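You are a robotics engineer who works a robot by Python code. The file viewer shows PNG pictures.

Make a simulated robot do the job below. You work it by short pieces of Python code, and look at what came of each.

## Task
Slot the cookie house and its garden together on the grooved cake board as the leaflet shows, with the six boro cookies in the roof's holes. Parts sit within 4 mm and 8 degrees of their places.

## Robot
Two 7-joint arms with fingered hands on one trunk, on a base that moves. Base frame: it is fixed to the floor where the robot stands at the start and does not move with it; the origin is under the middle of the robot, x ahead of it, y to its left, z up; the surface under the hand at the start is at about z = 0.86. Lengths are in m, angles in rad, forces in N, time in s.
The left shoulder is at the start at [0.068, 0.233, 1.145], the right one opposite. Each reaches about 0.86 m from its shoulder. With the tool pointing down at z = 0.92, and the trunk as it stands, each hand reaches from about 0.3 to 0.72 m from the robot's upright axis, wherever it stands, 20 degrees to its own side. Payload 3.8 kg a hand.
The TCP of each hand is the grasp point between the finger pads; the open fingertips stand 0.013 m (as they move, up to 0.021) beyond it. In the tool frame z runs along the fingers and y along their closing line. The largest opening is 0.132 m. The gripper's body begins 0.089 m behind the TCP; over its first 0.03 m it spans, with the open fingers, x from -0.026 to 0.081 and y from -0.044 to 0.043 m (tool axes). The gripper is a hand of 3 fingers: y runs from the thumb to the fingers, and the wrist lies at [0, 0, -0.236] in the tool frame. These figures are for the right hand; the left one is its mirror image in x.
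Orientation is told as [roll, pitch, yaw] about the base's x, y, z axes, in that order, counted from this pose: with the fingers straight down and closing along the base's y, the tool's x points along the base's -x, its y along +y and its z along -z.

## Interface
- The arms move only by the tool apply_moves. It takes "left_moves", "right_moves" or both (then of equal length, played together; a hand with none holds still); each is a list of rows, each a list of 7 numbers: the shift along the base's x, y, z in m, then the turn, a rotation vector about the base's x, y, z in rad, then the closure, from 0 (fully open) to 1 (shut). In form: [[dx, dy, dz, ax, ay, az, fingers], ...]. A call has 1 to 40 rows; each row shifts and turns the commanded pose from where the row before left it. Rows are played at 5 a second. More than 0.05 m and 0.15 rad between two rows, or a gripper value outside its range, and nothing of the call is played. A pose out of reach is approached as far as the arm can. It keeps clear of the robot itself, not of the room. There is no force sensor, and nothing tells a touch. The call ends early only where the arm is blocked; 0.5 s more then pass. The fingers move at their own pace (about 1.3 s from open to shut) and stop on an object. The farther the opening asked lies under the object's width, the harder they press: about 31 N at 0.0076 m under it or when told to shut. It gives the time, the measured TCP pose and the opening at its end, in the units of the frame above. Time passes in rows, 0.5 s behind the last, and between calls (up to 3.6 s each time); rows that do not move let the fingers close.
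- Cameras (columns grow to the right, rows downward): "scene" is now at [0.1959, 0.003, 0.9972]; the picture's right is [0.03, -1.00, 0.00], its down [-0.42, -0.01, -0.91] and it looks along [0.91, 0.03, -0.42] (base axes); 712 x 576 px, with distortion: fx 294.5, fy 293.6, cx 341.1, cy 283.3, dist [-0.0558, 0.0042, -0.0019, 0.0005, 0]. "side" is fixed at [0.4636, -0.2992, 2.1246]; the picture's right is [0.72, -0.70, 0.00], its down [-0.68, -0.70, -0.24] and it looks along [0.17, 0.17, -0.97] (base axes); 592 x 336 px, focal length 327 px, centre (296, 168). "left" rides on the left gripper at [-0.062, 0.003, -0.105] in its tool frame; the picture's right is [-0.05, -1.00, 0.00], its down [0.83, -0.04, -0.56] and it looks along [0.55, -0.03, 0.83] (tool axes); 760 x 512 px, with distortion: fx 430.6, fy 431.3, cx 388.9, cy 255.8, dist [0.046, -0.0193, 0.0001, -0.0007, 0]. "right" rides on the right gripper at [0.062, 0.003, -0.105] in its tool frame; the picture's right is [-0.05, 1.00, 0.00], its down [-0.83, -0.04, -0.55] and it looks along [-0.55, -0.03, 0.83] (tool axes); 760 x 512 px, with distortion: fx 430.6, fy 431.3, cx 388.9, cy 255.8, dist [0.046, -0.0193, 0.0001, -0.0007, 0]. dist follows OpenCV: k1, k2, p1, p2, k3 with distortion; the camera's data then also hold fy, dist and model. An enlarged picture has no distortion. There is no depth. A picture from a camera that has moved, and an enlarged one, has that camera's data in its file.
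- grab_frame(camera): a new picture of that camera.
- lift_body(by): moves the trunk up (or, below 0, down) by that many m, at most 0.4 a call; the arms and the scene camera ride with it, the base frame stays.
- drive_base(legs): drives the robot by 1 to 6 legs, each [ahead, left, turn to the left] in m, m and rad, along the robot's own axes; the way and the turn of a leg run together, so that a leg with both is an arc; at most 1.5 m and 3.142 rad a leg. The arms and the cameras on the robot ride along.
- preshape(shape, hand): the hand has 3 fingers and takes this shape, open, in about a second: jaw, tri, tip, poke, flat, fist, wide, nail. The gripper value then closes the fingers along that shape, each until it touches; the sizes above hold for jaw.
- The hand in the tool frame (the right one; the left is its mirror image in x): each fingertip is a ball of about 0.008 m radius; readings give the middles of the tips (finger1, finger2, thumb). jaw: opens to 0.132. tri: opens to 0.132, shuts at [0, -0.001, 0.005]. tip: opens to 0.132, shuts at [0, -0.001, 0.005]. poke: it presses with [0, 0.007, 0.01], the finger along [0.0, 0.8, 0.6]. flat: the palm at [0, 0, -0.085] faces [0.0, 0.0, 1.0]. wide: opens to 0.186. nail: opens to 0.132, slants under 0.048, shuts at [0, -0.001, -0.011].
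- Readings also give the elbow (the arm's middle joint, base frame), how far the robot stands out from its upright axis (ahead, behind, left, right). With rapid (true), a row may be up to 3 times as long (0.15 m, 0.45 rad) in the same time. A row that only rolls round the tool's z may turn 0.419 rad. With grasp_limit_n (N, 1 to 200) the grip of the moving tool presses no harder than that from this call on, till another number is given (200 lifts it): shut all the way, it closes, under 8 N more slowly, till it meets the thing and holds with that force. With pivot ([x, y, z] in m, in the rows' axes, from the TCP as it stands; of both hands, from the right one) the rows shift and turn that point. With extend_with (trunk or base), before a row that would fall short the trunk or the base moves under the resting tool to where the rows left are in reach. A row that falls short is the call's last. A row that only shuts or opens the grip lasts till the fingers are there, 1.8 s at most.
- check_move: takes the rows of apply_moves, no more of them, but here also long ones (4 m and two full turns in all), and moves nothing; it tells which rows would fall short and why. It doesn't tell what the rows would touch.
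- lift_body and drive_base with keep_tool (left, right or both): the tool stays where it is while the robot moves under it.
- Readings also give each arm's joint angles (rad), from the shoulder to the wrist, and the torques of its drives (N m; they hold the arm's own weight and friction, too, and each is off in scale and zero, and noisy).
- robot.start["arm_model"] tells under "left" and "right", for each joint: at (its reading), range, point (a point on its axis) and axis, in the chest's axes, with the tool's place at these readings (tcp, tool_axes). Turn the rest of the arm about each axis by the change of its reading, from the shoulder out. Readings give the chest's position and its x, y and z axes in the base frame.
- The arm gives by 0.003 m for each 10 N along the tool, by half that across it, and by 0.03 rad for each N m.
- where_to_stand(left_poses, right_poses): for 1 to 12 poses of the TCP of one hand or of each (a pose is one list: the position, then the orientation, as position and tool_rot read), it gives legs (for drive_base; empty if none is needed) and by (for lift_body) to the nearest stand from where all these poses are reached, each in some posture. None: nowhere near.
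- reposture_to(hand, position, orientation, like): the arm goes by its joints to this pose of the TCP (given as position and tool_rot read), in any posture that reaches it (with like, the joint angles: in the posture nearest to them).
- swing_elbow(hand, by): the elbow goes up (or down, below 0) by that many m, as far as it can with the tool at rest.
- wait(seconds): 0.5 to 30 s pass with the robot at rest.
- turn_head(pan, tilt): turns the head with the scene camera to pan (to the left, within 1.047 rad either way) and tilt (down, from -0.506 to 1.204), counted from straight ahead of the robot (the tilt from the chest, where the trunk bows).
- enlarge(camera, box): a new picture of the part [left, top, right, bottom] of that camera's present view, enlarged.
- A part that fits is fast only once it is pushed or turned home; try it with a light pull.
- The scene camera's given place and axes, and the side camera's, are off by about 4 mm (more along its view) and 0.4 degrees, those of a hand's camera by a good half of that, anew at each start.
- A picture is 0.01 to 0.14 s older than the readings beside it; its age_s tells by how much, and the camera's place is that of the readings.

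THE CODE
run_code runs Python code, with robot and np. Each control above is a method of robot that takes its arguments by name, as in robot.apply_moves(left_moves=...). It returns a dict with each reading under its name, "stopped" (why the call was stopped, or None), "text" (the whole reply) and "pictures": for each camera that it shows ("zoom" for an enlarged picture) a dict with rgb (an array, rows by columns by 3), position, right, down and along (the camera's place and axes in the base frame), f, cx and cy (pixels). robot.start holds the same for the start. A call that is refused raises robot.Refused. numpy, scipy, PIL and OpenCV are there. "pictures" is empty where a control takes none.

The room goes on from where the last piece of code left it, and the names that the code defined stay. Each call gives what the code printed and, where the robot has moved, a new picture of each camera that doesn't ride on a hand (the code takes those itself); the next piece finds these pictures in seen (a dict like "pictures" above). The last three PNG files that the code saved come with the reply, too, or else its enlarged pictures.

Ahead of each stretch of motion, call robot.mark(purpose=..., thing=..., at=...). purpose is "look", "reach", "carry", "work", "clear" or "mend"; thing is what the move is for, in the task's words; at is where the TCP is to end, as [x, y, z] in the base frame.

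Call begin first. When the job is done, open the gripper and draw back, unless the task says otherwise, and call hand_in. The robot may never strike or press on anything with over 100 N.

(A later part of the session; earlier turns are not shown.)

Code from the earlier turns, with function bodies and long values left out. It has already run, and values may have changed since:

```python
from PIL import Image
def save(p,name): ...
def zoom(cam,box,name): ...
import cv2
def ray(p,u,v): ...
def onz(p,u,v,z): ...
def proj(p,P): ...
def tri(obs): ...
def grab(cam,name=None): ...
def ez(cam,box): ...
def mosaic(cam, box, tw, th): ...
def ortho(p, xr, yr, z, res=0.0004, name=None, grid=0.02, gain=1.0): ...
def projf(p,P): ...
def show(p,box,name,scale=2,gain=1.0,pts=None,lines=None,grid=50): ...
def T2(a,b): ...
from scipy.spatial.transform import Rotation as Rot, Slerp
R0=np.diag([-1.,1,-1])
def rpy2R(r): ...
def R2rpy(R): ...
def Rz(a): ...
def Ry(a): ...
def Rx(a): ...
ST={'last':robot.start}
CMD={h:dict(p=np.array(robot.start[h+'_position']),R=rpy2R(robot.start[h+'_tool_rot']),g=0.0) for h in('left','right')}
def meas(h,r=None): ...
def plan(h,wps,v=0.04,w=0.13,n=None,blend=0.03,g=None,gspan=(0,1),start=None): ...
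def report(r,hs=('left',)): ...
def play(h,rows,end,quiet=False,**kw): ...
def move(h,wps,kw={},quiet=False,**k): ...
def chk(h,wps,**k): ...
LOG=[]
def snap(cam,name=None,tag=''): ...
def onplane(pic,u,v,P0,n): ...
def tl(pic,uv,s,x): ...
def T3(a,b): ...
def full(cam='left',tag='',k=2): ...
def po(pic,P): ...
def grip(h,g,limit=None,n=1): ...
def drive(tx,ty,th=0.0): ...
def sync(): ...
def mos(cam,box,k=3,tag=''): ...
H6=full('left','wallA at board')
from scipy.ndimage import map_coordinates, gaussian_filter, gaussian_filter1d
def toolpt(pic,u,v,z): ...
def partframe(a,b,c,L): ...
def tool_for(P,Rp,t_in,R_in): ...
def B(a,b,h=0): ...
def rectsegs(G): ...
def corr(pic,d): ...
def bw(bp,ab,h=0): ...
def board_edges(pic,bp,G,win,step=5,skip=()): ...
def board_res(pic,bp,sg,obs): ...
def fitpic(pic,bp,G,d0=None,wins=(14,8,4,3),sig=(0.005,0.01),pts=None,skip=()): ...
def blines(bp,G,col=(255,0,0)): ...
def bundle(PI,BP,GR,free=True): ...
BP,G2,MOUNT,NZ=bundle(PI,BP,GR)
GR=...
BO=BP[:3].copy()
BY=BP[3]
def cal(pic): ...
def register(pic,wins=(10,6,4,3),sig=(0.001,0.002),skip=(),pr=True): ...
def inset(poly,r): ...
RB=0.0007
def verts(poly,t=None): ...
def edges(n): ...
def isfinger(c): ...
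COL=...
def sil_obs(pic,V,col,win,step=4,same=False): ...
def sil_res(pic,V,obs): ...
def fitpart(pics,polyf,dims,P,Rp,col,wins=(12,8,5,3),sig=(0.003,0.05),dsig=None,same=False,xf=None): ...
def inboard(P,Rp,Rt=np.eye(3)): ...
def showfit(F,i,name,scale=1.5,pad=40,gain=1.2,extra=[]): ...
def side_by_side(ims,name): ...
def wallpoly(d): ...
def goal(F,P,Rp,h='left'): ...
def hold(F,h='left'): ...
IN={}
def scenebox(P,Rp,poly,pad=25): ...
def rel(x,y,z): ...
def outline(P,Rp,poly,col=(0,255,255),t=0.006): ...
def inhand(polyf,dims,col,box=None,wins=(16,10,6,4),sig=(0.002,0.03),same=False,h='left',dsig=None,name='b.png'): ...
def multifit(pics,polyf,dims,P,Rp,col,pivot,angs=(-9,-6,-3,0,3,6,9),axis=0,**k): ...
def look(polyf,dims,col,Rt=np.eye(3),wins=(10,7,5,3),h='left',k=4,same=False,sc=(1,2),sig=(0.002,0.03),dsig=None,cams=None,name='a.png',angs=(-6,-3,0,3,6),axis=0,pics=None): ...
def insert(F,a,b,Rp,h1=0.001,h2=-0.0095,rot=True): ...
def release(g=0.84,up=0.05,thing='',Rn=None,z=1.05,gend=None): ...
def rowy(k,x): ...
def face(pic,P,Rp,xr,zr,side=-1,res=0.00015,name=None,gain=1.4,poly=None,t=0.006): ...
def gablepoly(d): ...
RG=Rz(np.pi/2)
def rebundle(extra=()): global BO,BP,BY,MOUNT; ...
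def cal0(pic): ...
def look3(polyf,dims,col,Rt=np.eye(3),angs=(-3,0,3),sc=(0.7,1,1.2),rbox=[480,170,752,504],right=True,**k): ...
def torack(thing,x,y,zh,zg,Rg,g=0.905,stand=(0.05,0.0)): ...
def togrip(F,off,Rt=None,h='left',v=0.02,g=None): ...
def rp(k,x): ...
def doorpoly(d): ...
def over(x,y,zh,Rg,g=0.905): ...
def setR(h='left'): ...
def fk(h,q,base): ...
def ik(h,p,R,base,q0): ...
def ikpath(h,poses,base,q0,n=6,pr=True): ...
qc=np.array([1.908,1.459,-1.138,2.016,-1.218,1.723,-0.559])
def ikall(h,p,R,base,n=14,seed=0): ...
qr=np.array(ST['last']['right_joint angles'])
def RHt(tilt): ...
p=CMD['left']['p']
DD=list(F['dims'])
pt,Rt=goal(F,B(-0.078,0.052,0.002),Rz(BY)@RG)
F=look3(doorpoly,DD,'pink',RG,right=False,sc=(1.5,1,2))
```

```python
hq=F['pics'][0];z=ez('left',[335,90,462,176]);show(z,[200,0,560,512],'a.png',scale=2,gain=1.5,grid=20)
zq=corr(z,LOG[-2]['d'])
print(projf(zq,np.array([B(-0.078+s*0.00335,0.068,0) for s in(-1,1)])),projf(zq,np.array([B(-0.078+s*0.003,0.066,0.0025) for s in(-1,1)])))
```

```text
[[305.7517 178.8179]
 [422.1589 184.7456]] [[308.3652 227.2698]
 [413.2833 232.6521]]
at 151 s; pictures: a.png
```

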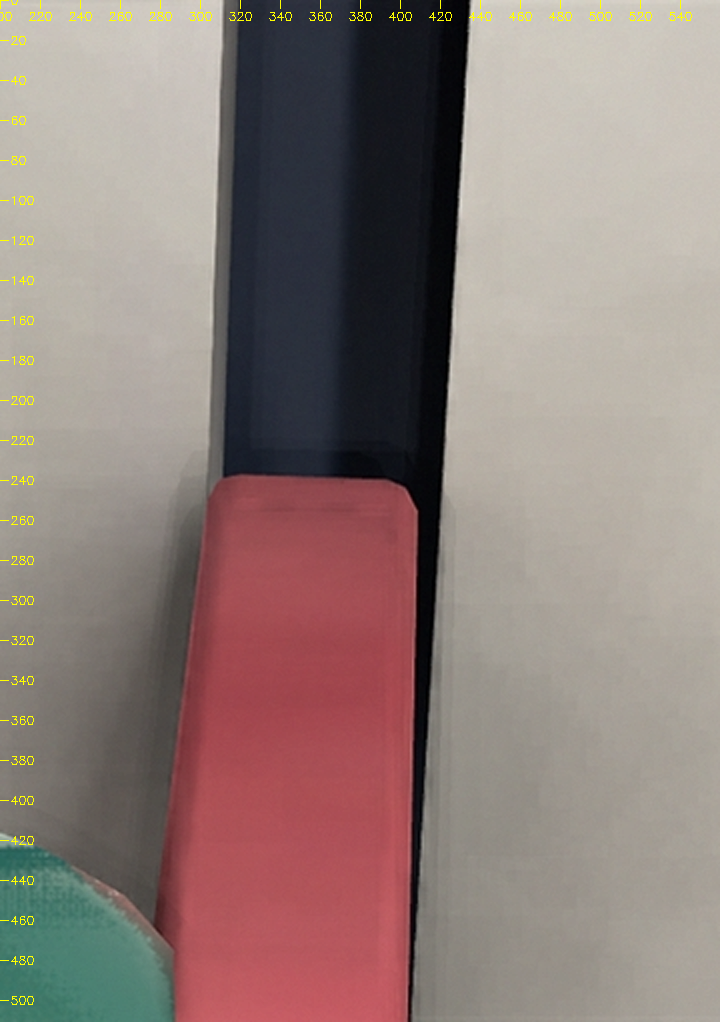

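```python
CH=dict(brown=np.array([1,0,-1.]),dark=np.array([1,-0.5,-0.5]),green=np.array([0,1,-1.]),pink=np.array([1,-1,0.]),yellow=np.array([0.5,0.5,-1.]))
def sil_obs(pic,V,col,win,step=4,same=False):
    n=len(V)//2;uv=projf(pic,V);im=pic.get('sm')
    if im is None: im=gaussian_filter(pic['rgb'].astype(np.float32),(0.7,0.7,0));pic['sm']=im
    H,W=im.shape[:2];mask=np.zeros((H*2,W*2),np.uint8);U=((uv+0.25)*2*16).round().clip(-1e7,1e7).astype(np.int32)
    for P_ in [U[:n],U[n:]]+[U[[i,(i+1)%n,n+(i+1)%n,n+i]] for i in range(n)]: cv2.fillPoly(mask,[P_],1,8,4)
    def inm(x):
        a,b=int(round((x[1]+.25)*2)),int(round((x[0]+.25)*2));return 0<=a<2*H and 0<=b<2*W and mask[a,b]
    obs=[];off=np.arange(-win-2,win+2.01,0.25)
    for i,j in edges(n):
        Ln=np.linalg.norm(uv[j]-uv[i])
        if Ln<5: continue
        t=(uv[j]-uv[i])/Ln;k=int(np.clip(Ln/step,2,30))
        for s in (np.arange(k)+0.5)/k:
            X=V[i]+(V[j]-V[i])*s
            if pic.get('zmin') is not None and X[2]<pic['zmin']: continue
            c=projf(pic,X)[0];rp_=RB*pic['f']/((X-pic['position'])@pic['along']);nn=np.array([-t[1],t[0]])
            a,b=inm(c+1.0*nn),inm(c-1.0*nn)
            if bool(a)==bool(b): continue
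            sg=1
            if a: nn=-nn;sg=-1
            if any(inm(c+(q)*nn) for q in np.arange(1.5,2*rp_+3,1.0)): continue
            c2=c+rp_*nn
            if not(win+7<c2[0]<W-win-7 and win+7<c2[1]<H-win-7): continue
            xy=c2+off[:,None]*nn;pr=np.stack([map_coordinates(im[...,q],[xy[:,1],xy[:,0]],order=1) for q in range(3)],1)
            if pr.max(1).min()<1: continue
            dg=gaussian_filter1d(pr,2,axis=0,order=1)*4
            g=np.linalg.norm(dg,axis=1) if (same or col not in CH) else -(dg@CH[col]);best=None
            for q in range(6,len(g)-6):
                if g[q]>=g[q-1] and g[q]>g[q+1] and g[q]>4:
                    e=c2+(off[q]+0.125*(g[q-1]-g[q+1])/(g[q-1]-2*g[q]+g[q+1]))*nn
                    ci=im[int(round((e-2.5*nn)[1])),int(round((e-2.5*nn)[0]))];co=im[int(round((e+2.5*nn)[1])),int(round((e+2.5*nn)[0]))]
                    if COL[col](ci) and (same or col=='white' or not COL[col](co)) and not (isfinger(co) and co[1]>co[2]*0.9) and (best is None or g[q]>best[0]): best=(g[q],e)
            if best: obs.append((i,j,sg,s,*best[1]))
    return np.array(obs).reshape(-1,6)
DD=[0.006,0.028,0.050]
F=fitpart(F['pics'],doorpoly,DD,F['P'],F['R'],'pink',wins=(7,5,3,3),sig=(0.002,0.03),dsig=[0.0001,0.0005,0.001]);print(F['dims']*1000,inboard(F['P'],F['R'],RG))
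hold(F);r=insert(F,-0.078,0.052,Rz(BY)@RG,rot=False)
F=look3(doorpoly,DD,'pink',RG,angs=(0,),right=False,sc=(1,1,2))
```

```text
fit n [49, 66] med [0.08, 0.17] sd [0.03 0.07 0.21 4.26 1.5  3.19]
[ 6.0569 28.1013 49.6261] (array([-77.83,  51.89,   3.04]), array([-0.37, -0.2 ,  1.14]))
t 152.5 stopped None base [-0.1007, -0.5269, 0.003]
left [ 0.4819 -0.5218  0.9186] [0.046, 0.003, 1.501] w 0.0039 err mm [-0.6 -0.5  2.1] rot [ 0.004  0.001 -0.001] elbow [0.2939, -0.2998, 1.1681] q [1.983, 0.476, -1.443, 0.995, -1.375, 1.534, 0.855]
reg left [ 2.3 -0.8  0.4 -0.6 -0.9  1.6] 139 0.1
reg scene [ 0.1  0.   0.1  0.  -0.1  0.1] 255 0.07
start 0 fit n [50, 35] med [0.1, 0.13] sd [0.02 0.05 0.11 2.67 1.45 2.12]
in board [-77.72  52.07  -8.7 ] [-0.38 -0.21  1.21] pred [-78.21  53.38  -8.56] [-0.37 -0.2   1.14]
at 153 s; pictures: scene, side, a.png
```

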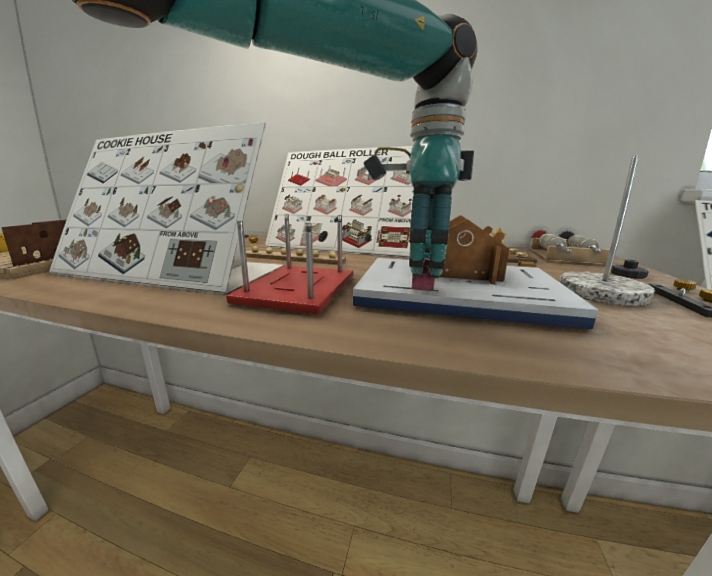

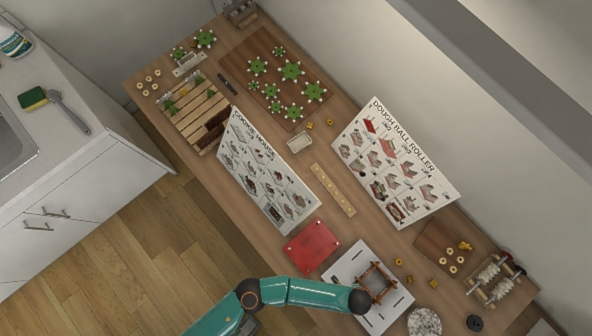

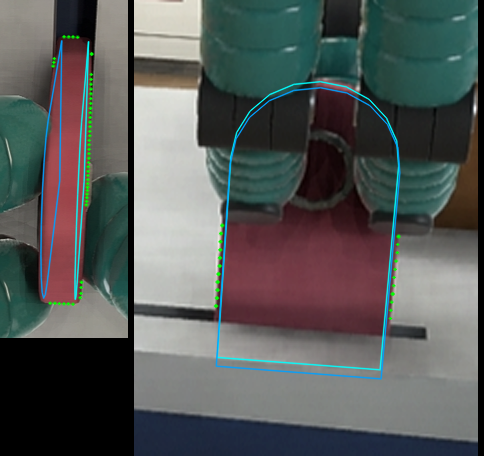

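```python
def both(wl,wr,kl={},kr={},check=False,kw={}):
    a,ea=plan('left',wl,**kl) if wl else ([],CMD['left']);b,eb=plan('right',wr,**kr) if wr else ([],CMD['right'])
    n=max(len(a),len(b));a=a+[[0]*6+[ea['g']]]*(n-len(a));b=b+[[0]*6+[eb['g']]]*(n-len(b))
    if check:
        r=robot.check_move(left_moves=a,right_moves=b);print(n,r['text'][:900]);return r
    r=robot.apply_moves(left_moves=a,right_moves=b,**kw);CMD['left']=ea;CMD['right']=eb;ST['last']=r;report(r,('left','right'))
    if r['stopped']: print(r['text'][:600])
    return r
robot.mark(purpose='clear',thing='door',at=[0.53,-0.49,1.08])
r=grip('left',0.84)
p=CMD['left']['p'];RL=Rz(BY+np.pi/2)@R0
wl=[(p+[0,0,0.10],None),((0.53,-0.49,1.08),RL)]
RD=RHt(82);PDg=B(-0.078,0.052,0.0225)-0.0045*RD[:,2]
wr=[((0.33,-0.69,1.09),Rz(1.2)@Ry(0.1)@R0),((0.41,-0.63,1.03),Ry(-0.7)@Rz(2.2)@R0),(PDg+[-0.018,0,0.045],RD)]
r=both(wl,wr,dict(g=0.3,gspan=(0.5,1)),dict(g=0.712,w=0.14),check=True)
```

```text
t 153.7 stopped None base [-0.1007, -0.5269, 0.003]
left [ 0.4824 -0.522   0.9185] [0.046, 0.003, 1.501] w 0.0222 err mm [-0.1 -0.7  2. ] rot [ 0.004  0.001 -0.001] elbow [0.2939, -0.2998, 1.1681] q [1.981, 0.476, -1.443, 0.997, -1.375, 1.532, 0.855]
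[[-0.0122, 0.0184, 0.0055], [0.0116, 0.0174, 0.0053], [0.0002, -0.0191, 0.0042]]
28 every row is in reach
left fingertips at the last pose, as now bent (base frame): [[0.512, -0.478, 1.076], [0.511, -0.502, 1.076], [0.549, -0.492, 1.077]]
right fingertips at the last pose, as now bent (base frame): [[0.462, -0.594, 0.968], [0.459, -0.594, 0.944], [0.468, -0.446, 0.956]]
at 154 s; pictures: scene, side
```

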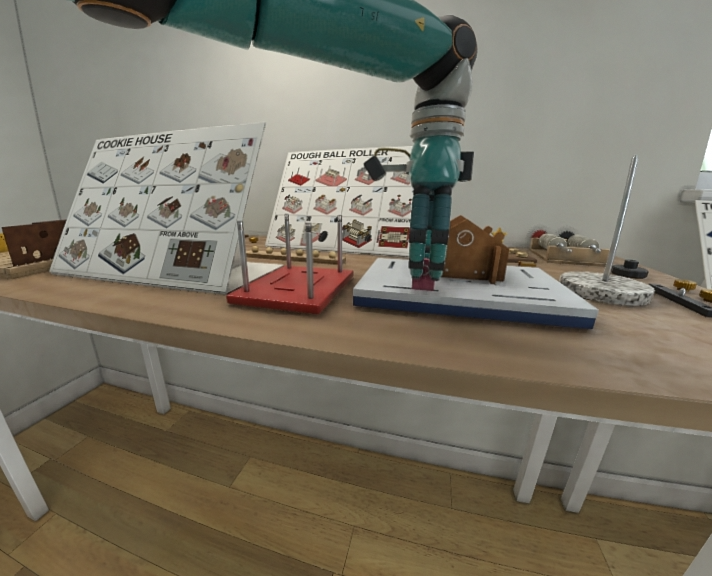

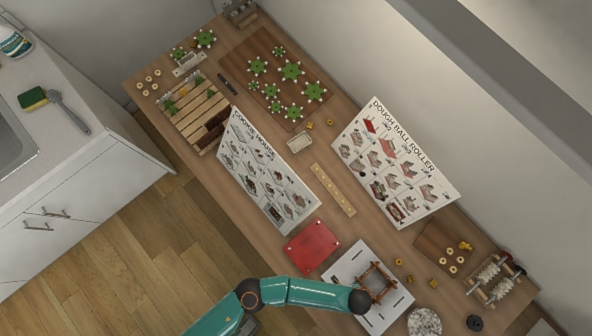

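```python
robot.mark(purpose='reach',thing='door',at=PDg.tolist())
r=both(wl,wr,dict(g=0.3,gspan=(0.5,1)),dict(g=0.712,w=0.14))
print(r['right_fingertips'])
rq=register(full('right'),sig=(0.002,0.003),wins=(14,10,6,4));lq=register(full('left'),sig=(0.002,0.003))
L=blines(BP,GR)+outline(B(-0.078,0.052,-0.01),Rz(BY)@RG,doorpoly(DD))
show(rq,[0,0,1488,1005],'a.png',scale=0.7,lines=L,grid=0);show(lq,[200,0,1300,800],'b.png',scale=0.7,lines=L,grid=0);
```

```text
t 159.8 stopped None base [-0.1007, -0.5269, 0.003]
left [ 0.5298 -0.491   1.0805] [0.002, -0.003, 1.519] w 0.0889 err mm [-0.2 -1.   0.5] rot [ 0.003  0.002 -0.   ] elbow [0.2666, -0.3671, 1.2445] q [2.248, 0.34, -1.449, 0.387, -1.304, 1.803, 0.49]
right [ 0.4596 -0.5212  0.9573] [0.034, 1.434, 3.123] w 0.0372 err mm [ 0.1 -2.3  1.2] rot [-0.005 -0.003 -0.001] elbow [0.289, -0.7239, 1.1876] q [2.098, 0.415, -2.007, 1.979, 0.321, -1.826, -2.342]
[[0.0115, 0.0264, 0.0043], [-0.0121, 0.0279, 0.0055], [-0.0007, -0.0284, 0.0042]]
reg right [-1.2 -4.2  1.4 -0.3  1.9  8.4] 171 0.07
reg left [ 1.6 -0.5 -0.8 -0.7  0.   0.8] 279 0.08
at 160 s; pictures: scene, side, a.png, b.png
```

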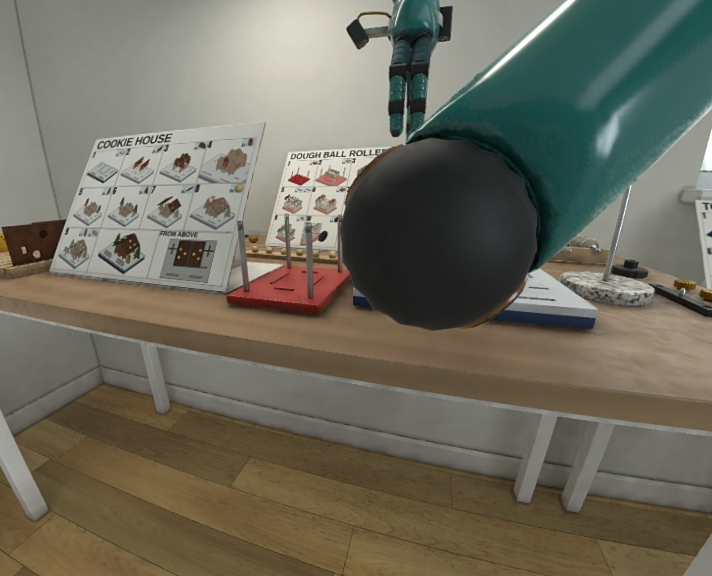

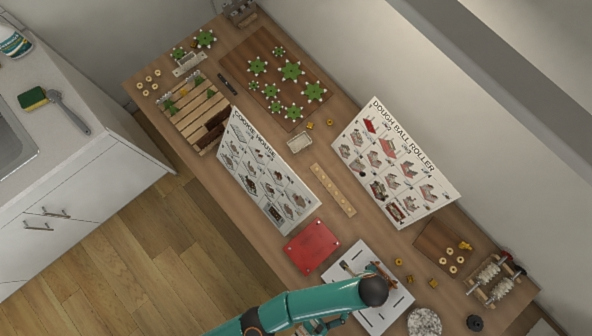

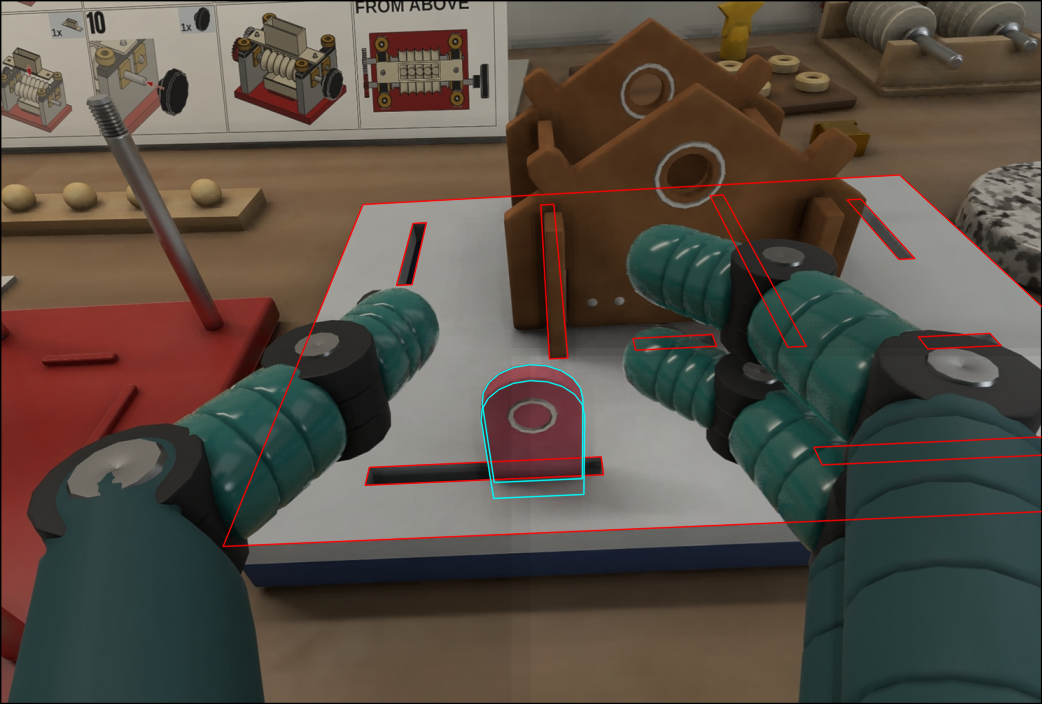

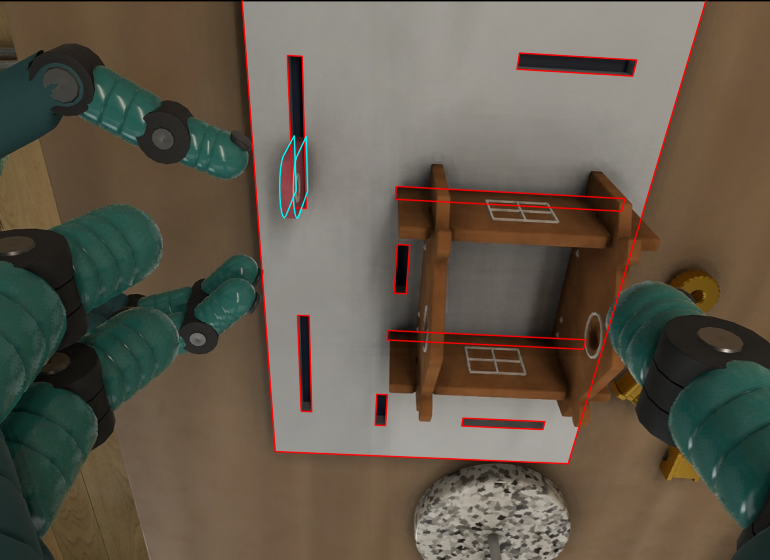

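```python
def tipsfrom(pic,h='right'):
    """tool pose as the registered hand picture gives it"""
    raw=[q for q in LOG if q['cam']==h][-1];p,R=meas(h,raw['state'])
    Mr=np.stack([raw['right'],raw['down'],raw['along']],1);Mq=np.stack([pic['right'],pic['down'],pic['along']],1);Rd=Mq@Mr.T
    return pic['position']+Rd@(p-raw['position']),Rd@R
pq,Rq=tipsfrom(rq);tp=pq+np.array(ST['last']['right_fingertips'])@Rq.T
def circ(pic,P,r=0.0085):
    d=P-pic['position'];d/=np.linalg.norm(d);u=np.cross(d,[0.3,0.1,1]);u/=np.linalg.norm(u);v=np.cross(d,u)
    return [(np.array([P+r*(np.cos(a)*u+np.sin(a)*v) for a in np.linspace(0,2*np.pi,40)]),(255,255,0))]
print((Rz(-BY)@(tp-BO).T).T*1000,np.degrees(Rot.from_matrix(Rq@RD.T).as_rotvec()))
show(rq,[460,280,1060,580],'a.png',scale=1.8,gain=1.3,lines=sum([circ(rq,t) for t in tp],[]),grid=50)
show(lq,[420,160,680,480],'b.png',scale=2.5,gain=1.5,lines=sum([circ(lq,t) for t in tp],[]),grid=50);
```

```text
[[-89.7165  23.0401  82.6861]
 [-91.6928  21.5401  59.14  ]
 [-90.9468  77.853   70.5559]] [-0.068  -0.3224 -0.5248]
at 160 s; pictures: a.png, b.png
```

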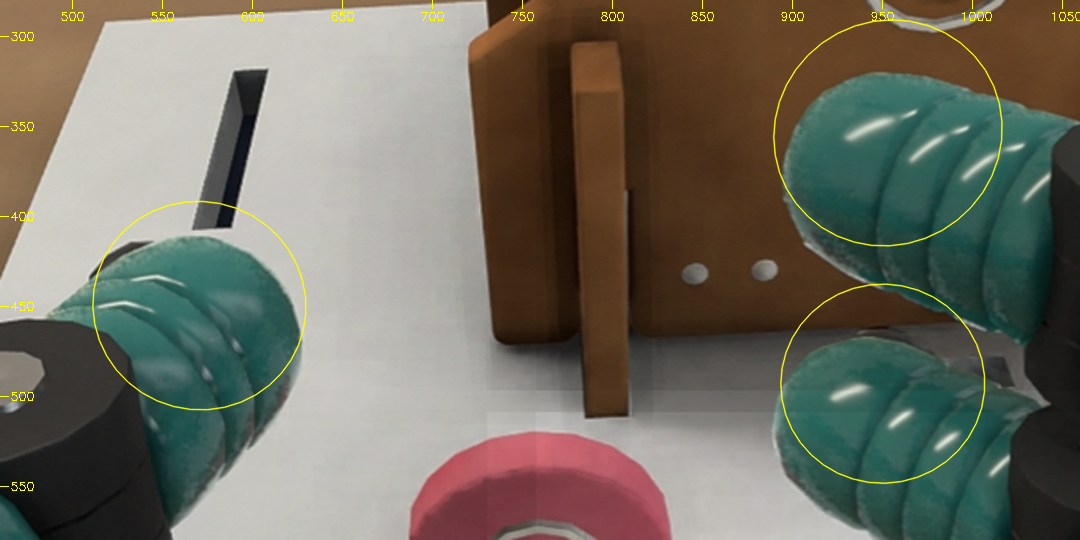

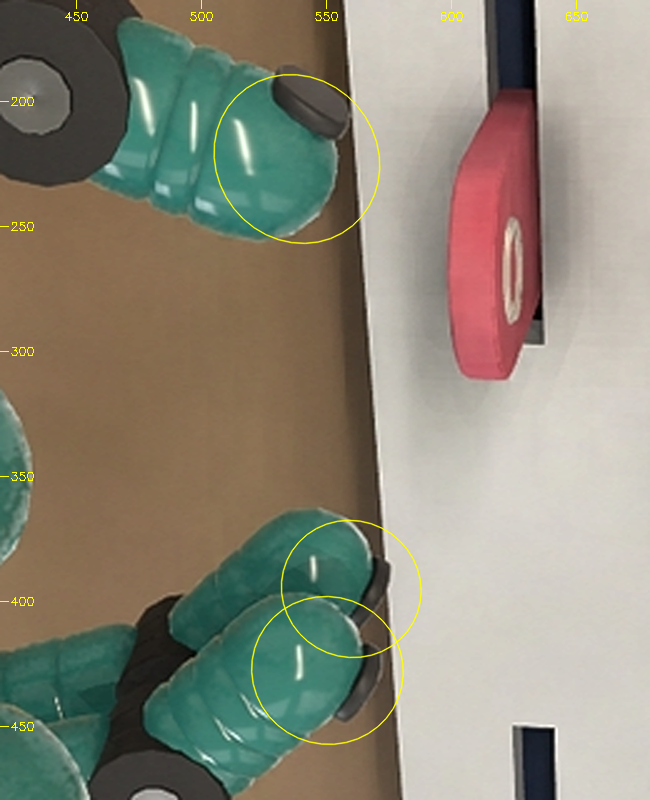

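```python
T_=np.array([tri([(rq,*a),(lq,*b)])[0] for a,b in[((952.8,377.8),(538,424)),((942.8,518.3),(544,388.8)),((570.6,468.9),(523.2,224.8))]])
print((Rz(-BY)@(T_-BO).T).T*1000,'shift in tool',(T_-tp)@Rq*1000)
TOFF=((T_-tp)@Rq).mean(0)
pq2=pq+Rq@TOFF   # true TCP
RD=RHt(85);want=B(-0.0788,0.052,0.0228)-0.0047*RD[:,2]+RD[:,1]*0.0006
Rd=RD@Rq.T;pt=CMD['right']['p']+want-pq2;Rt=Rd@CMD['right']['R']
robot.mark(purpose='reach',thing='door',at=pt.tolist())
r=move('right',[(pt+[-0.002,0,0.025],Rt),(pt+[0,0,0.0012],None)],v=0.012,blend=0.01)
def rlook():
    rq=register(full('right'),sig=(0.002,0.003),wins=(14,10,6,4));lq=register(mos('left',[200,0,500,330],3),sig=(0.002,0.003))
    pq,Rq=tipsfrom(rq);pq=pq+Rq@TOFF;tp=pq+np.array(ST['last']['right_fingertips'])@Rq.T
    print((Rz(-BY)@(tp-BO).T).T*1000,np.degrees(Rot.from_matrix(Rq@RD.T).as_rotvec()));return rq,lq,pq,Rq,tp
rq,lq,pq,Rq,tp=rlook()
L=sum([circ(lq,t,0.008) for t in tp],[]);uv=projf(lq,tp).mean(0)
side_by_side([show(rq,[460,280,1060,700],None,scale=1.2,gain=1.3,grid=0),show(lq,[uv[0]-150,uv[1]-260,uv[0]+150,uv[1]+200],None,scale=1.5,gain=1.3,lines=L,grid=0)],'a.png')
```

```text
[[-93.627   23.4519  81.4504]
 [-96.7322  23.2794  58.5789]
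 [-95.1636  77.2858  70.3143]] shift in tool [[-1.747  -0.3775 -3.7138]
 [-1.2299 -1.6942 -4.935 ]
 [-0.8022  0.6054 -4.1411]]
t 161.5 stopped None base [-0.1007, -0.5269, 0.003]
right [ 0.4771 -0.5202  0.9092] [-0.002, 1.481, 3.096] w 0.0372 err mm [ 1.4 -1.8 -0.2] rot [-0.    -0.003 -0.001] elbow [0.2917, -0.7142, 1.1492] q [1.998, 0.342, -2.093, 1.834, 0.215, -1.801, -2.286]
reg right [-1.7 -1.5  0.   6.1  0.7  4.9] 101 0.26
reg left [ 1.8 -0.3 -0.8 -0.4 -0.4  0.5] 306 0.12
[[-79.3469  26.1326  33.6092]
 [-80.0438  24.6843   9.9872]
 [-80.5657  80.9564  21.5897]] [ 0.1141 -0.3952  0.1409]
at 162 s; pictures: scene, side, a.png
```

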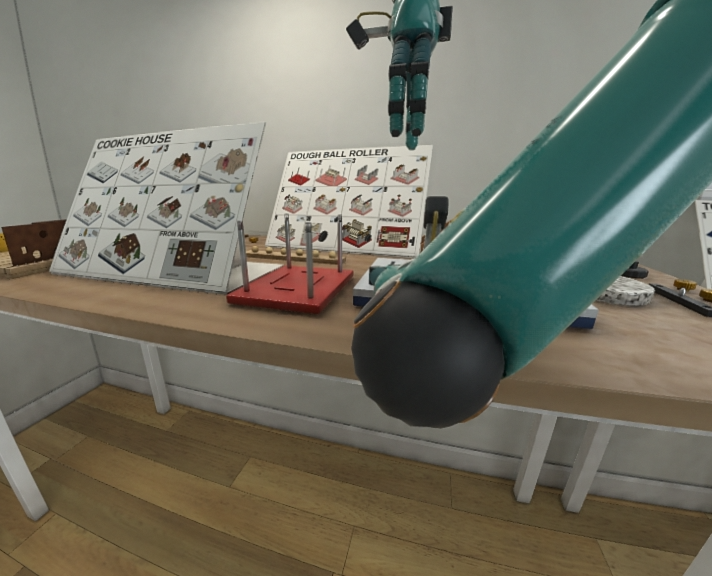

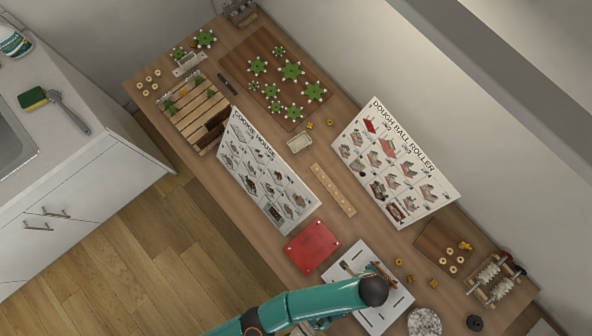

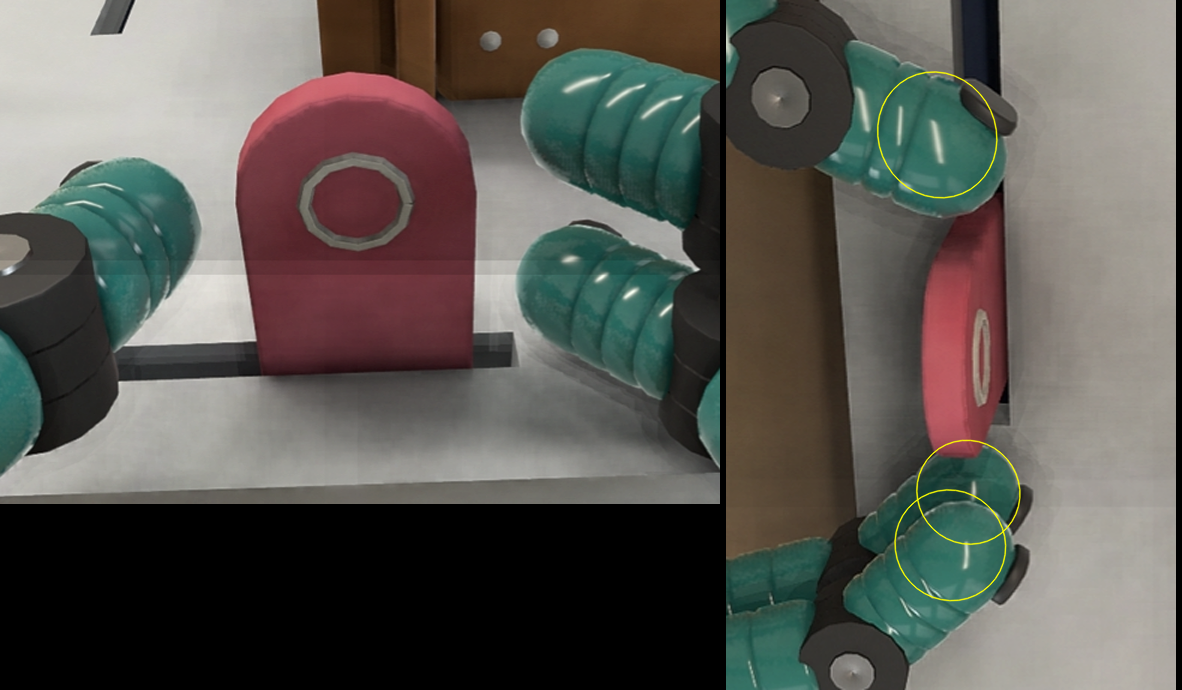

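```python
r=grip('right',1.0,9)
Pd=B(-0.078,0.052,-0.01);p,R=meas('right');IN['t']=R.T@(Pd-p);IN['R']=R.T@Rz(BY)@RG
robot.mark(purpose='carry',thing='door',at=B(-0.028,0,0.023).tolist())
p=CMD['right']['p'];r=move('right',[(p+[0,0,0.02],None)],v=0.008)
def rdoor(angs=(-6,-3,0,3,6)):
    rq=register(full('right'),sig=(0.002,0.003),wins=(14,10,6,4));lq=register(mos('left',[200,0,500,330],3),sig=(0.002,0.003))
    p,R=meas('right');P=p+R@IN['t'];Rp=R@IN['R']
    F=multifit([rq,lq],doorpoly,DD,P,Rp,'pink',P+Rp@[0,0,0.032],angs,0,wins=(16,10,7,5,3),sig=(0.003,0.04));hold(F,'right')
    print('in board',*inboard(F['P'],F['R'],RG),'pred',*inboard(P,Rp,RG))
    side_by_side([showfit(F,0,None,1.2,pad=130,extra=blines(BP,GR)),showfit(F,1,None,1.5,pad=110,extra=blines(BP,GR))],'a.png');return F
F=rdoor()
```

```text
t 162.6 stopped None base [-0.1007, -0.5269, 0.003]
right [ 0.477  -0.52    0.9095] [-0.003, 1.478, 3.099] w 0.0222 err mm [ 1.3 -1.6  0.1] rot [-0.    -0.     0.003] elbow [0.2917, -0.7142, 1.1492] q [2.0, 0.342, -2.091, 1.834, 0.215, -1.799, -2.288]
[[0.0126, 0.0194, 0.0048], [-0.0124, 0.021, 0.0058], [0.0003, -0.0206, 0.0041]]
t 163.9 stopped None base [-0.1007, -0.5269, 0.003]
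right [ 0.4758 -0.5199  0.9295] [0.001, 1.48, 3.101] w 0.0227 err mm [ 0.1 -1.5  0.1] rot [-0.001 -0.002  0.001] elbow [0.2932, -0.7147, 1.1589] q [2.039, 0.37, -2.068, 1.876, 0.239, -1.803, -2.306]
reg right [-0.5 -3.8  1.7 -0.3  0.3 -0.3] 183 0.08
reg left [ 1.8 -0.3 -0.8 -0.3 -0.6  0.5] 331 0.13
start -3 fit n [124, 56] med [0.5, 0.19] sd [0.04 0.05 0.02 1.46 1.04 3.31]
in board [-78.81  52.88  10.8 ] [1.79 0.21 0.85] pred [-79.14  52.02  10.01] [-0.02 -0.11 -0.11]
at 164 s; pictures: scene, side, a.png
```

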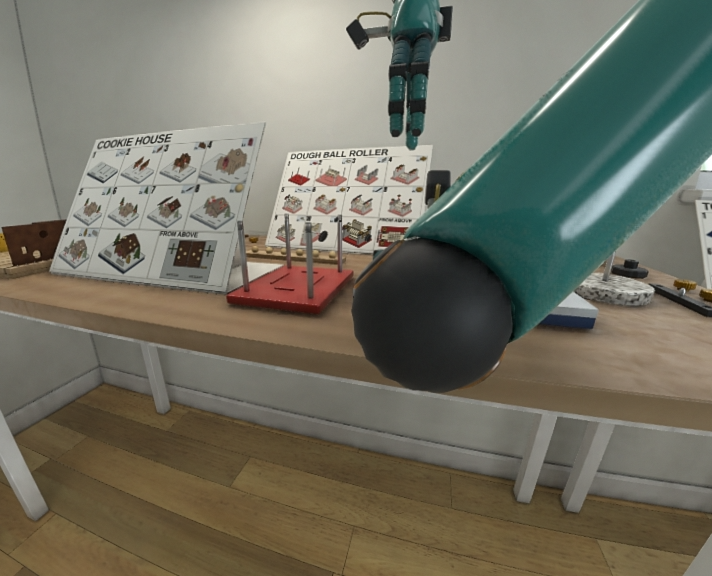

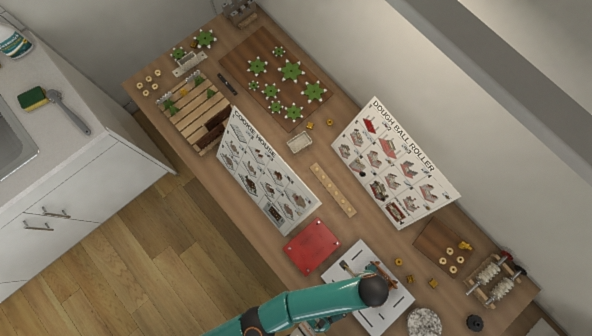

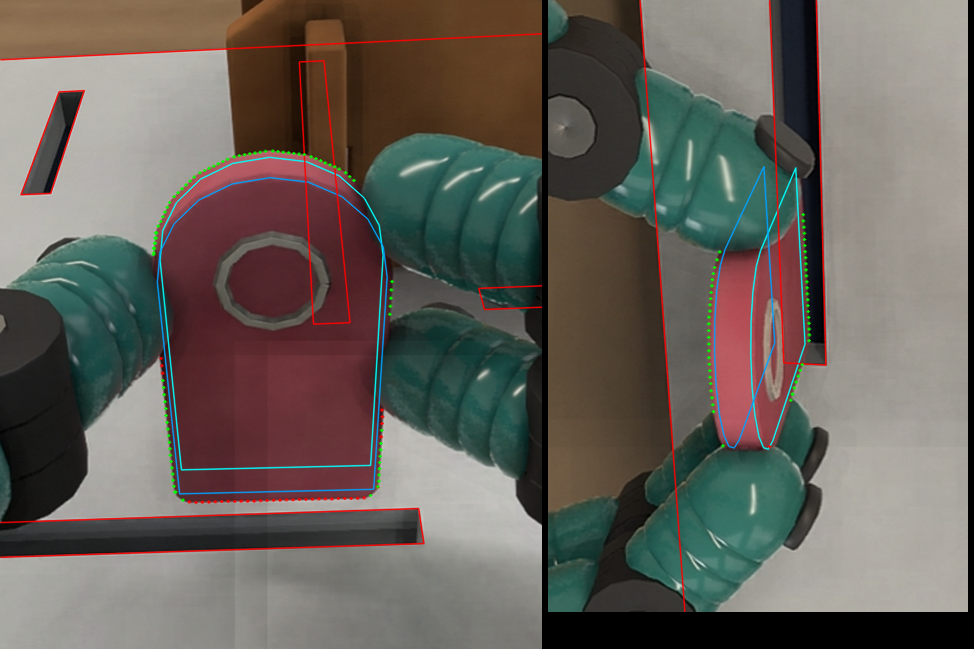

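```python
p1,Rt=goal(F,B(-0.068,0.003,0.012),Rz(BY)@RG,'right');p2,_=goal(F,B(-0.040,0,0.010),Rz(BY)@RG,'right');p3,_=goal(F,B(-0.0245,0,0.005),Rz(BY)@RG,'right')
r=move('right',[(p1,Rt),(p2,None),(p3,None)],v=0.014,blend=0.012)
F=rdoor()
```

```text
t 166.0 stopped None base [-0.1007, -0.5269, 0.003]
right [ 0.5278 -0.5749  0.9245] [0.352, 1.479, -2.847] w 0.0227 err mm [ 0.6 -1.9  1. ] rot [-0.001 -0.003  0.001] elbow [0.2937, -0.7574, 1.1711] q [2.039, 0.496, -2.159, 1.822, 0.166, -1.644, -2.299]
reg right [-0.7 -3.9  1.5 -0.  -0.6  0.8] 159 0.13
reg left [ 1.7 -0.4 -0.8 -0.4 -0.2  0.6] 260 0.14
start 6 fit n [45, 30] med [0.08, 0.09] sd [0.12 0.06 0.03 2.1  3.19 5.86]
in board [-22.99  -0.04   5.52] [ 0.18 -1.07  1.49] pred [-23.89  -0.42   5.78] [-0.02 -0.06  0.03]
at 166 s; pictures: scene, side, a.png
```

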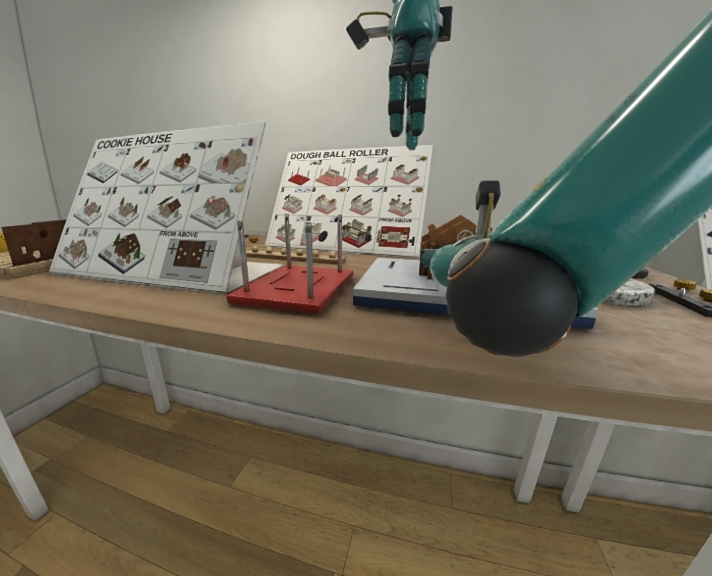

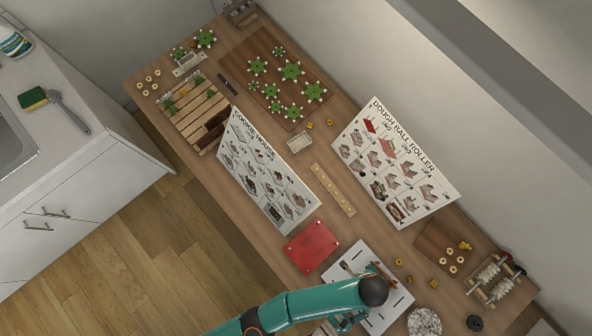

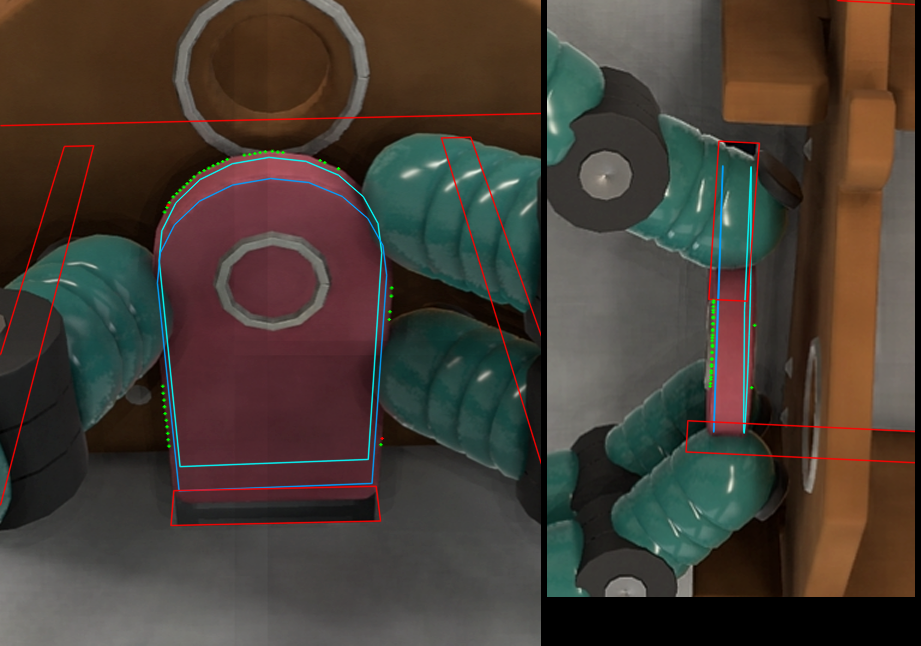

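```python
def zreg(cam,box,raw,gain=1.0):
    z=ez(cam,box);z['cam']=cam;z['rgb']=np.clip(z['rgb'].astype(float)*gain,0,255).astype(np.uint8);return corr(z,raw['d'])
def lastraw(cam): return [q for q in LOG if q['cam']==cam and 'd' in q][-1]
zr_=zreg('right',[250,150,540,345],lastraw('right'),1.5)
c=grab('left');c['cam']='left';uv=projf(corr(c,lastraw('left')['d']),B(-0.023,0,0.03))[0]
zl_=zreg('left',[uv[0]-63,uv[1]-43,uv[0]+64,uv[1]+43],lastraw('left'),1.3)
F=multifit([zr_,zl_],doorpoly,DD,F['P'],F['R'],'pink',F['P']+[0,0,0.032],(-2,0,2),0,wins=(10,7,5,3),sig=(0.002,0.03),dsig=[1e-6,0.0002,0.0005]);hold(F,'right')
print(F['dims']*1000,inboard(F['P'],F['R'],RG))
side_by_side([showfit(F,0,None,1.5,pad=60,extra=blines(BP,GR)[4:5]),showfit(F,1,None,2,pad=60,extra=blines(BP,GR)[4:5])],'a.png')
```

```text
start 2 fit n [162, 50] med [0.31, 0.21] sd [0.06 0.04 0.07 1.06 1.44 2.54]
[ 6.     28.1244 52.0142] (array([-22.69,  -0.07,   3.46]), array([ 0.18, -1.28,  0.66]))
at 166 s; pictures: a.png
```

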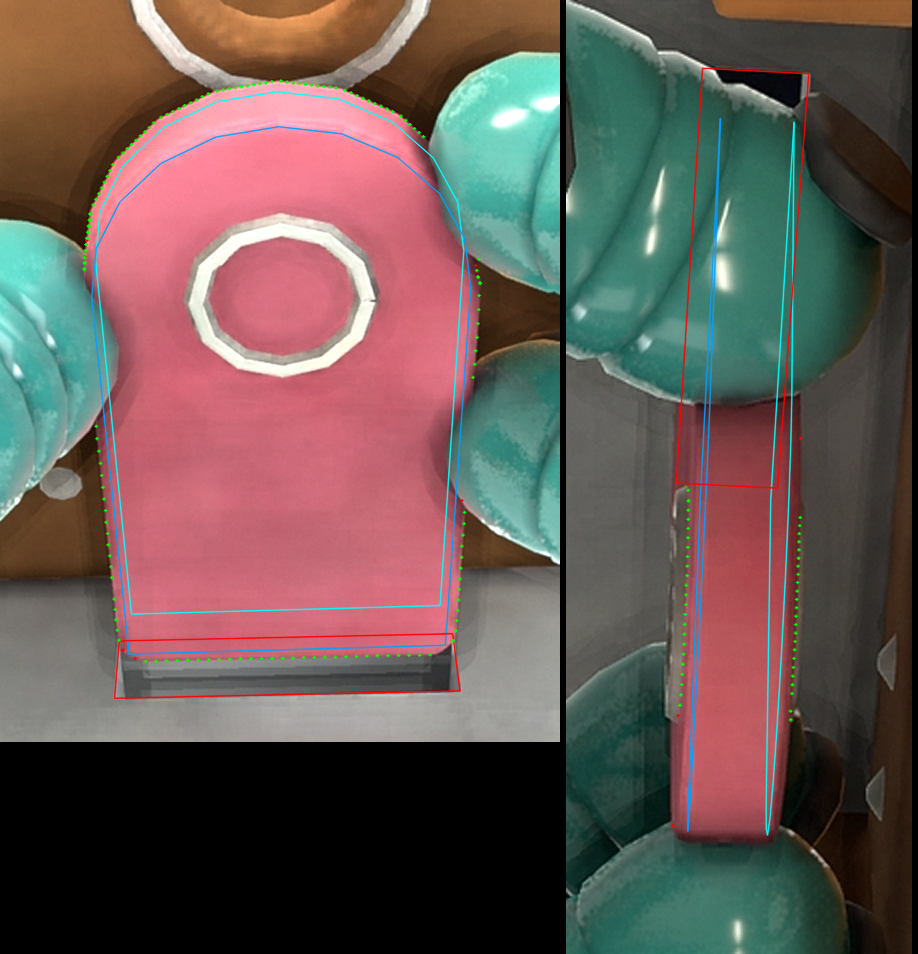

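```python
for H_ in(0.050,0.051):
    G=multifit([zr_,zl_],doorpoly,[0.006,0.028,H_],F['P'],F['R'],'pink',F['P']+[0,0,0.05],(-2,0,2),0,wins=(10,7,5,3),sig=(0.002,0.03));print(inboard(G['P'],G['R'],RG))
def doorpoly(d):
    t,W,H=d;r=W/2;return [(-r,0),(r,0)]+[(r*np.cos(a),H-r+r*np.sin(a)) for a in np.linspace(0,np.pi,13)]
rq=corr(lastraw('right'),lastraw('right')['d'])
im=show(rq,[0,0,1488,1005],None,scale=0.7,lines=blines(BP,GR),grid=0,gain=1.2)
for o in lastraw('right')['obs']: cv2.circle(im,(int(o[1]*.7),int(o[2]*.7)),2,(0,255,0),-1)
Image.fromarray(im).save('a.png')
ring=lambda pic,u,v:(Rz(-BY)@(onplane(pic,u,v,B(-0.0268,0,0),Rz(BY)[:,0])-BO)*1000)
uv=projf(zr_,F['V'][0]);x0,y0=int(uv[:,0].min()-60),int(max(0,uv[:,1].min()-60))
print('ring centre',ring(zr_,x0+282/1.5,y0+296/1.5),'bottom edge',ring(zr_,x0+288/1.5,y0+659/1.5))
```

```text
start 0 fit n [142, 46] med [0.29, 1.03] sd [0.04 0.03 0.02 0.84 1.12 2.58]
(array([-24.21,  -0.12,   5.41]), array([0.06, 0.82, 2.48]))
start 2 fit n [164, 34] med [0.15, 0.11] sd [0.02 0.02 0.01 0.71 0.56 2.05]
(array([-23.78,  -0.11,   4.54]), array([ 0.11, -0.08,  0.21]))
ring centre [-26.8     -0.3039  41.6279] bottom edge [-26.8     -0.1943   4.7931]
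at 166 s; pictures: a.png
```

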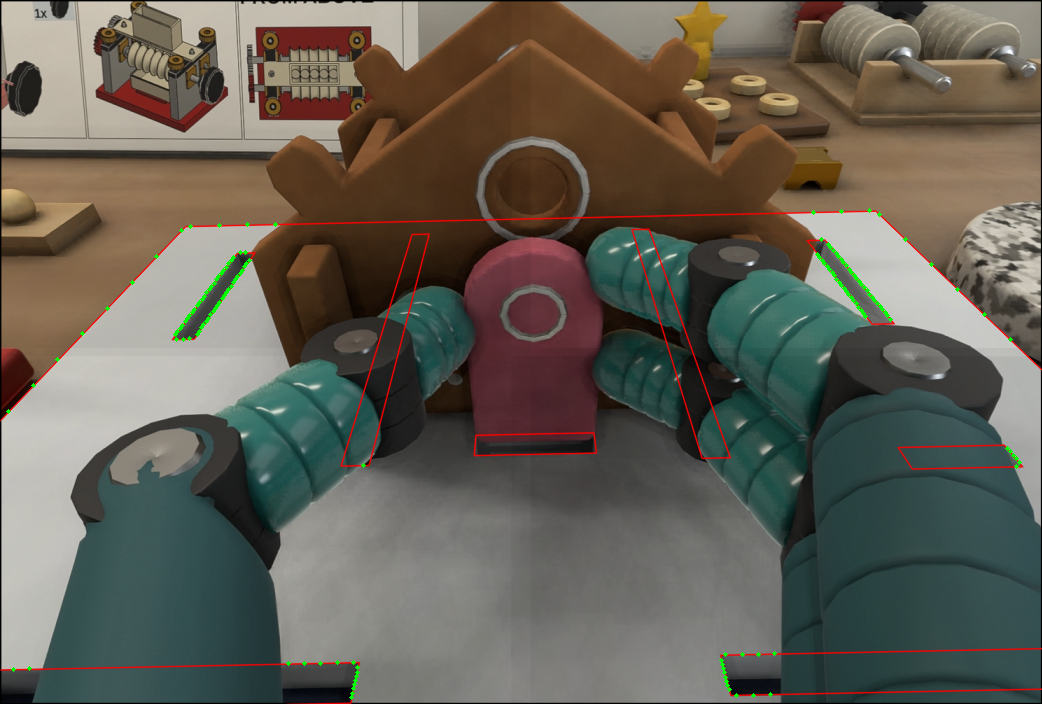

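```python
DD=[0.006,0.028,0.051];F=G;hold(F,'right')
def rdoor2():
    register(full('right'),sig=(0.002,0.003),wins=(14,10,6,4));register(mos('left',[200,0,500,330],3),sig=(0.002,0.003))
    zr_=zreg('right',[250,150,540,345],lastraw('right'),1.5);zl_=zreg('left',[uvl[0]-63,uvl[1]-43,uvl[0]+64,uvl[1]+43],lastraw('left'),1.3)
    for z in(zr_,zl_): z['zmin']=BO[2]+0.0008
    p,R=meas('right');P=p+R@IN['t'];Rp=R@IN['R']
    F=multifit([zr_,zl_],doorpoly,DD,P,Rp,'pink',P+[0,0,0.05],(-2,0,2),0,wins=(20,14,10,7,5,3),sig=(0.002,0.02));hold(F,'right')
    print('in board',*inboard(F['P'],F['R'],RG),'pred',*inboard(P,Rp,RG))
    side_by_side([showfit(F,0,None,1,pad=60,extra=blines(BP,GR)[4:5]),showfit(F,1,None,1.2,pad=60,extra=blines(BP,GR)[4:5])],'a.png');return F
uvl=projf(corr(c,lastraw('left')['d']),B(-0.023,0,0.03))[0]
p1,_=goal(F,B(-0.023,0,0.0015),F['R'],'right');r=move('right',[(p1,None)],v=0.003)
F=rdoor2();pb,rb=inboard(F['P'],F['R'],RG)
if abs(pb[0]+23)<0.6 and abs(pb[1])<0.8:
    p1,_=goal(F,B(-0.023,0,0.0008),F['R'],'right');r=move('right',[(p1,None),(p1-[0,0,0.0098],None)],v=0.003,blend=0.0005)
    F=rdoor2()
```

```text
t 166.9 stopped None base [-0.1007, -0.5269, 0.003]
right [ 0.5283 -0.5734  0.9211] [0.343, 1.478, -2.855] w 0.0227 err mm [ 0.3 -0.5  0.6] rot [-0.001 -0.002  0.002] elbow [0.2935, -0.758, 1.1689] q [2.032, 0.492, -2.162, 1.819, 0.161, -1.644, -2.297]
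reg right [-0.8 -4.1  1.6  0.5  1.2 -1.6] 170 0.13
reg left [ 1.7 -0.3 -0.8 -0.4 -0.2  0.7] 261 0.13
start -2 fit n [134, 59] med [0.46, 0.31] sd [0.04 0.03 0.02 1.07 1.21 2.03]
in board [-22.8   -0.44   1.55] [ 0.05 -0.9   1.48] pred [-23.4    1.43   1.14] [ 0.14 -0.01  0.26]
t 168.3 stopped None base [-0.1007, -0.5269, 0.003]
right [ 0.5282 -0.5751  0.9107] [0.341, 1.478, -2.855] w 0.0227 err mm [ 0.4 -2.7  0.7] rot [-0.    -0.002  0.004] elbow [0.2944, -0.7534, 1.1601] q [2.011, 0.476, -2.168, 1.794, 0.15, -1.644, -2.288]
reg right [-1.4  1.9 -6.5  1.1  0.8 -0.4] 98 0.1
reg left [ 1.7 -0.3 -0.8 -0.5 -0.3  0.7] 258 0.12
start -2 fit n [67, 38] med [0.92, 0.26] sd [0.12 0.14 0.03 4.34 2.72 3.82]
in board [-20.8   -0.14 -14.06] [-0.94 -2.84  1.8 ] pred [-22.81  -2.13  -8.85] [ 0.06 -0.89  1.59]
at 168 s; pictures: scene, side, a.png
```

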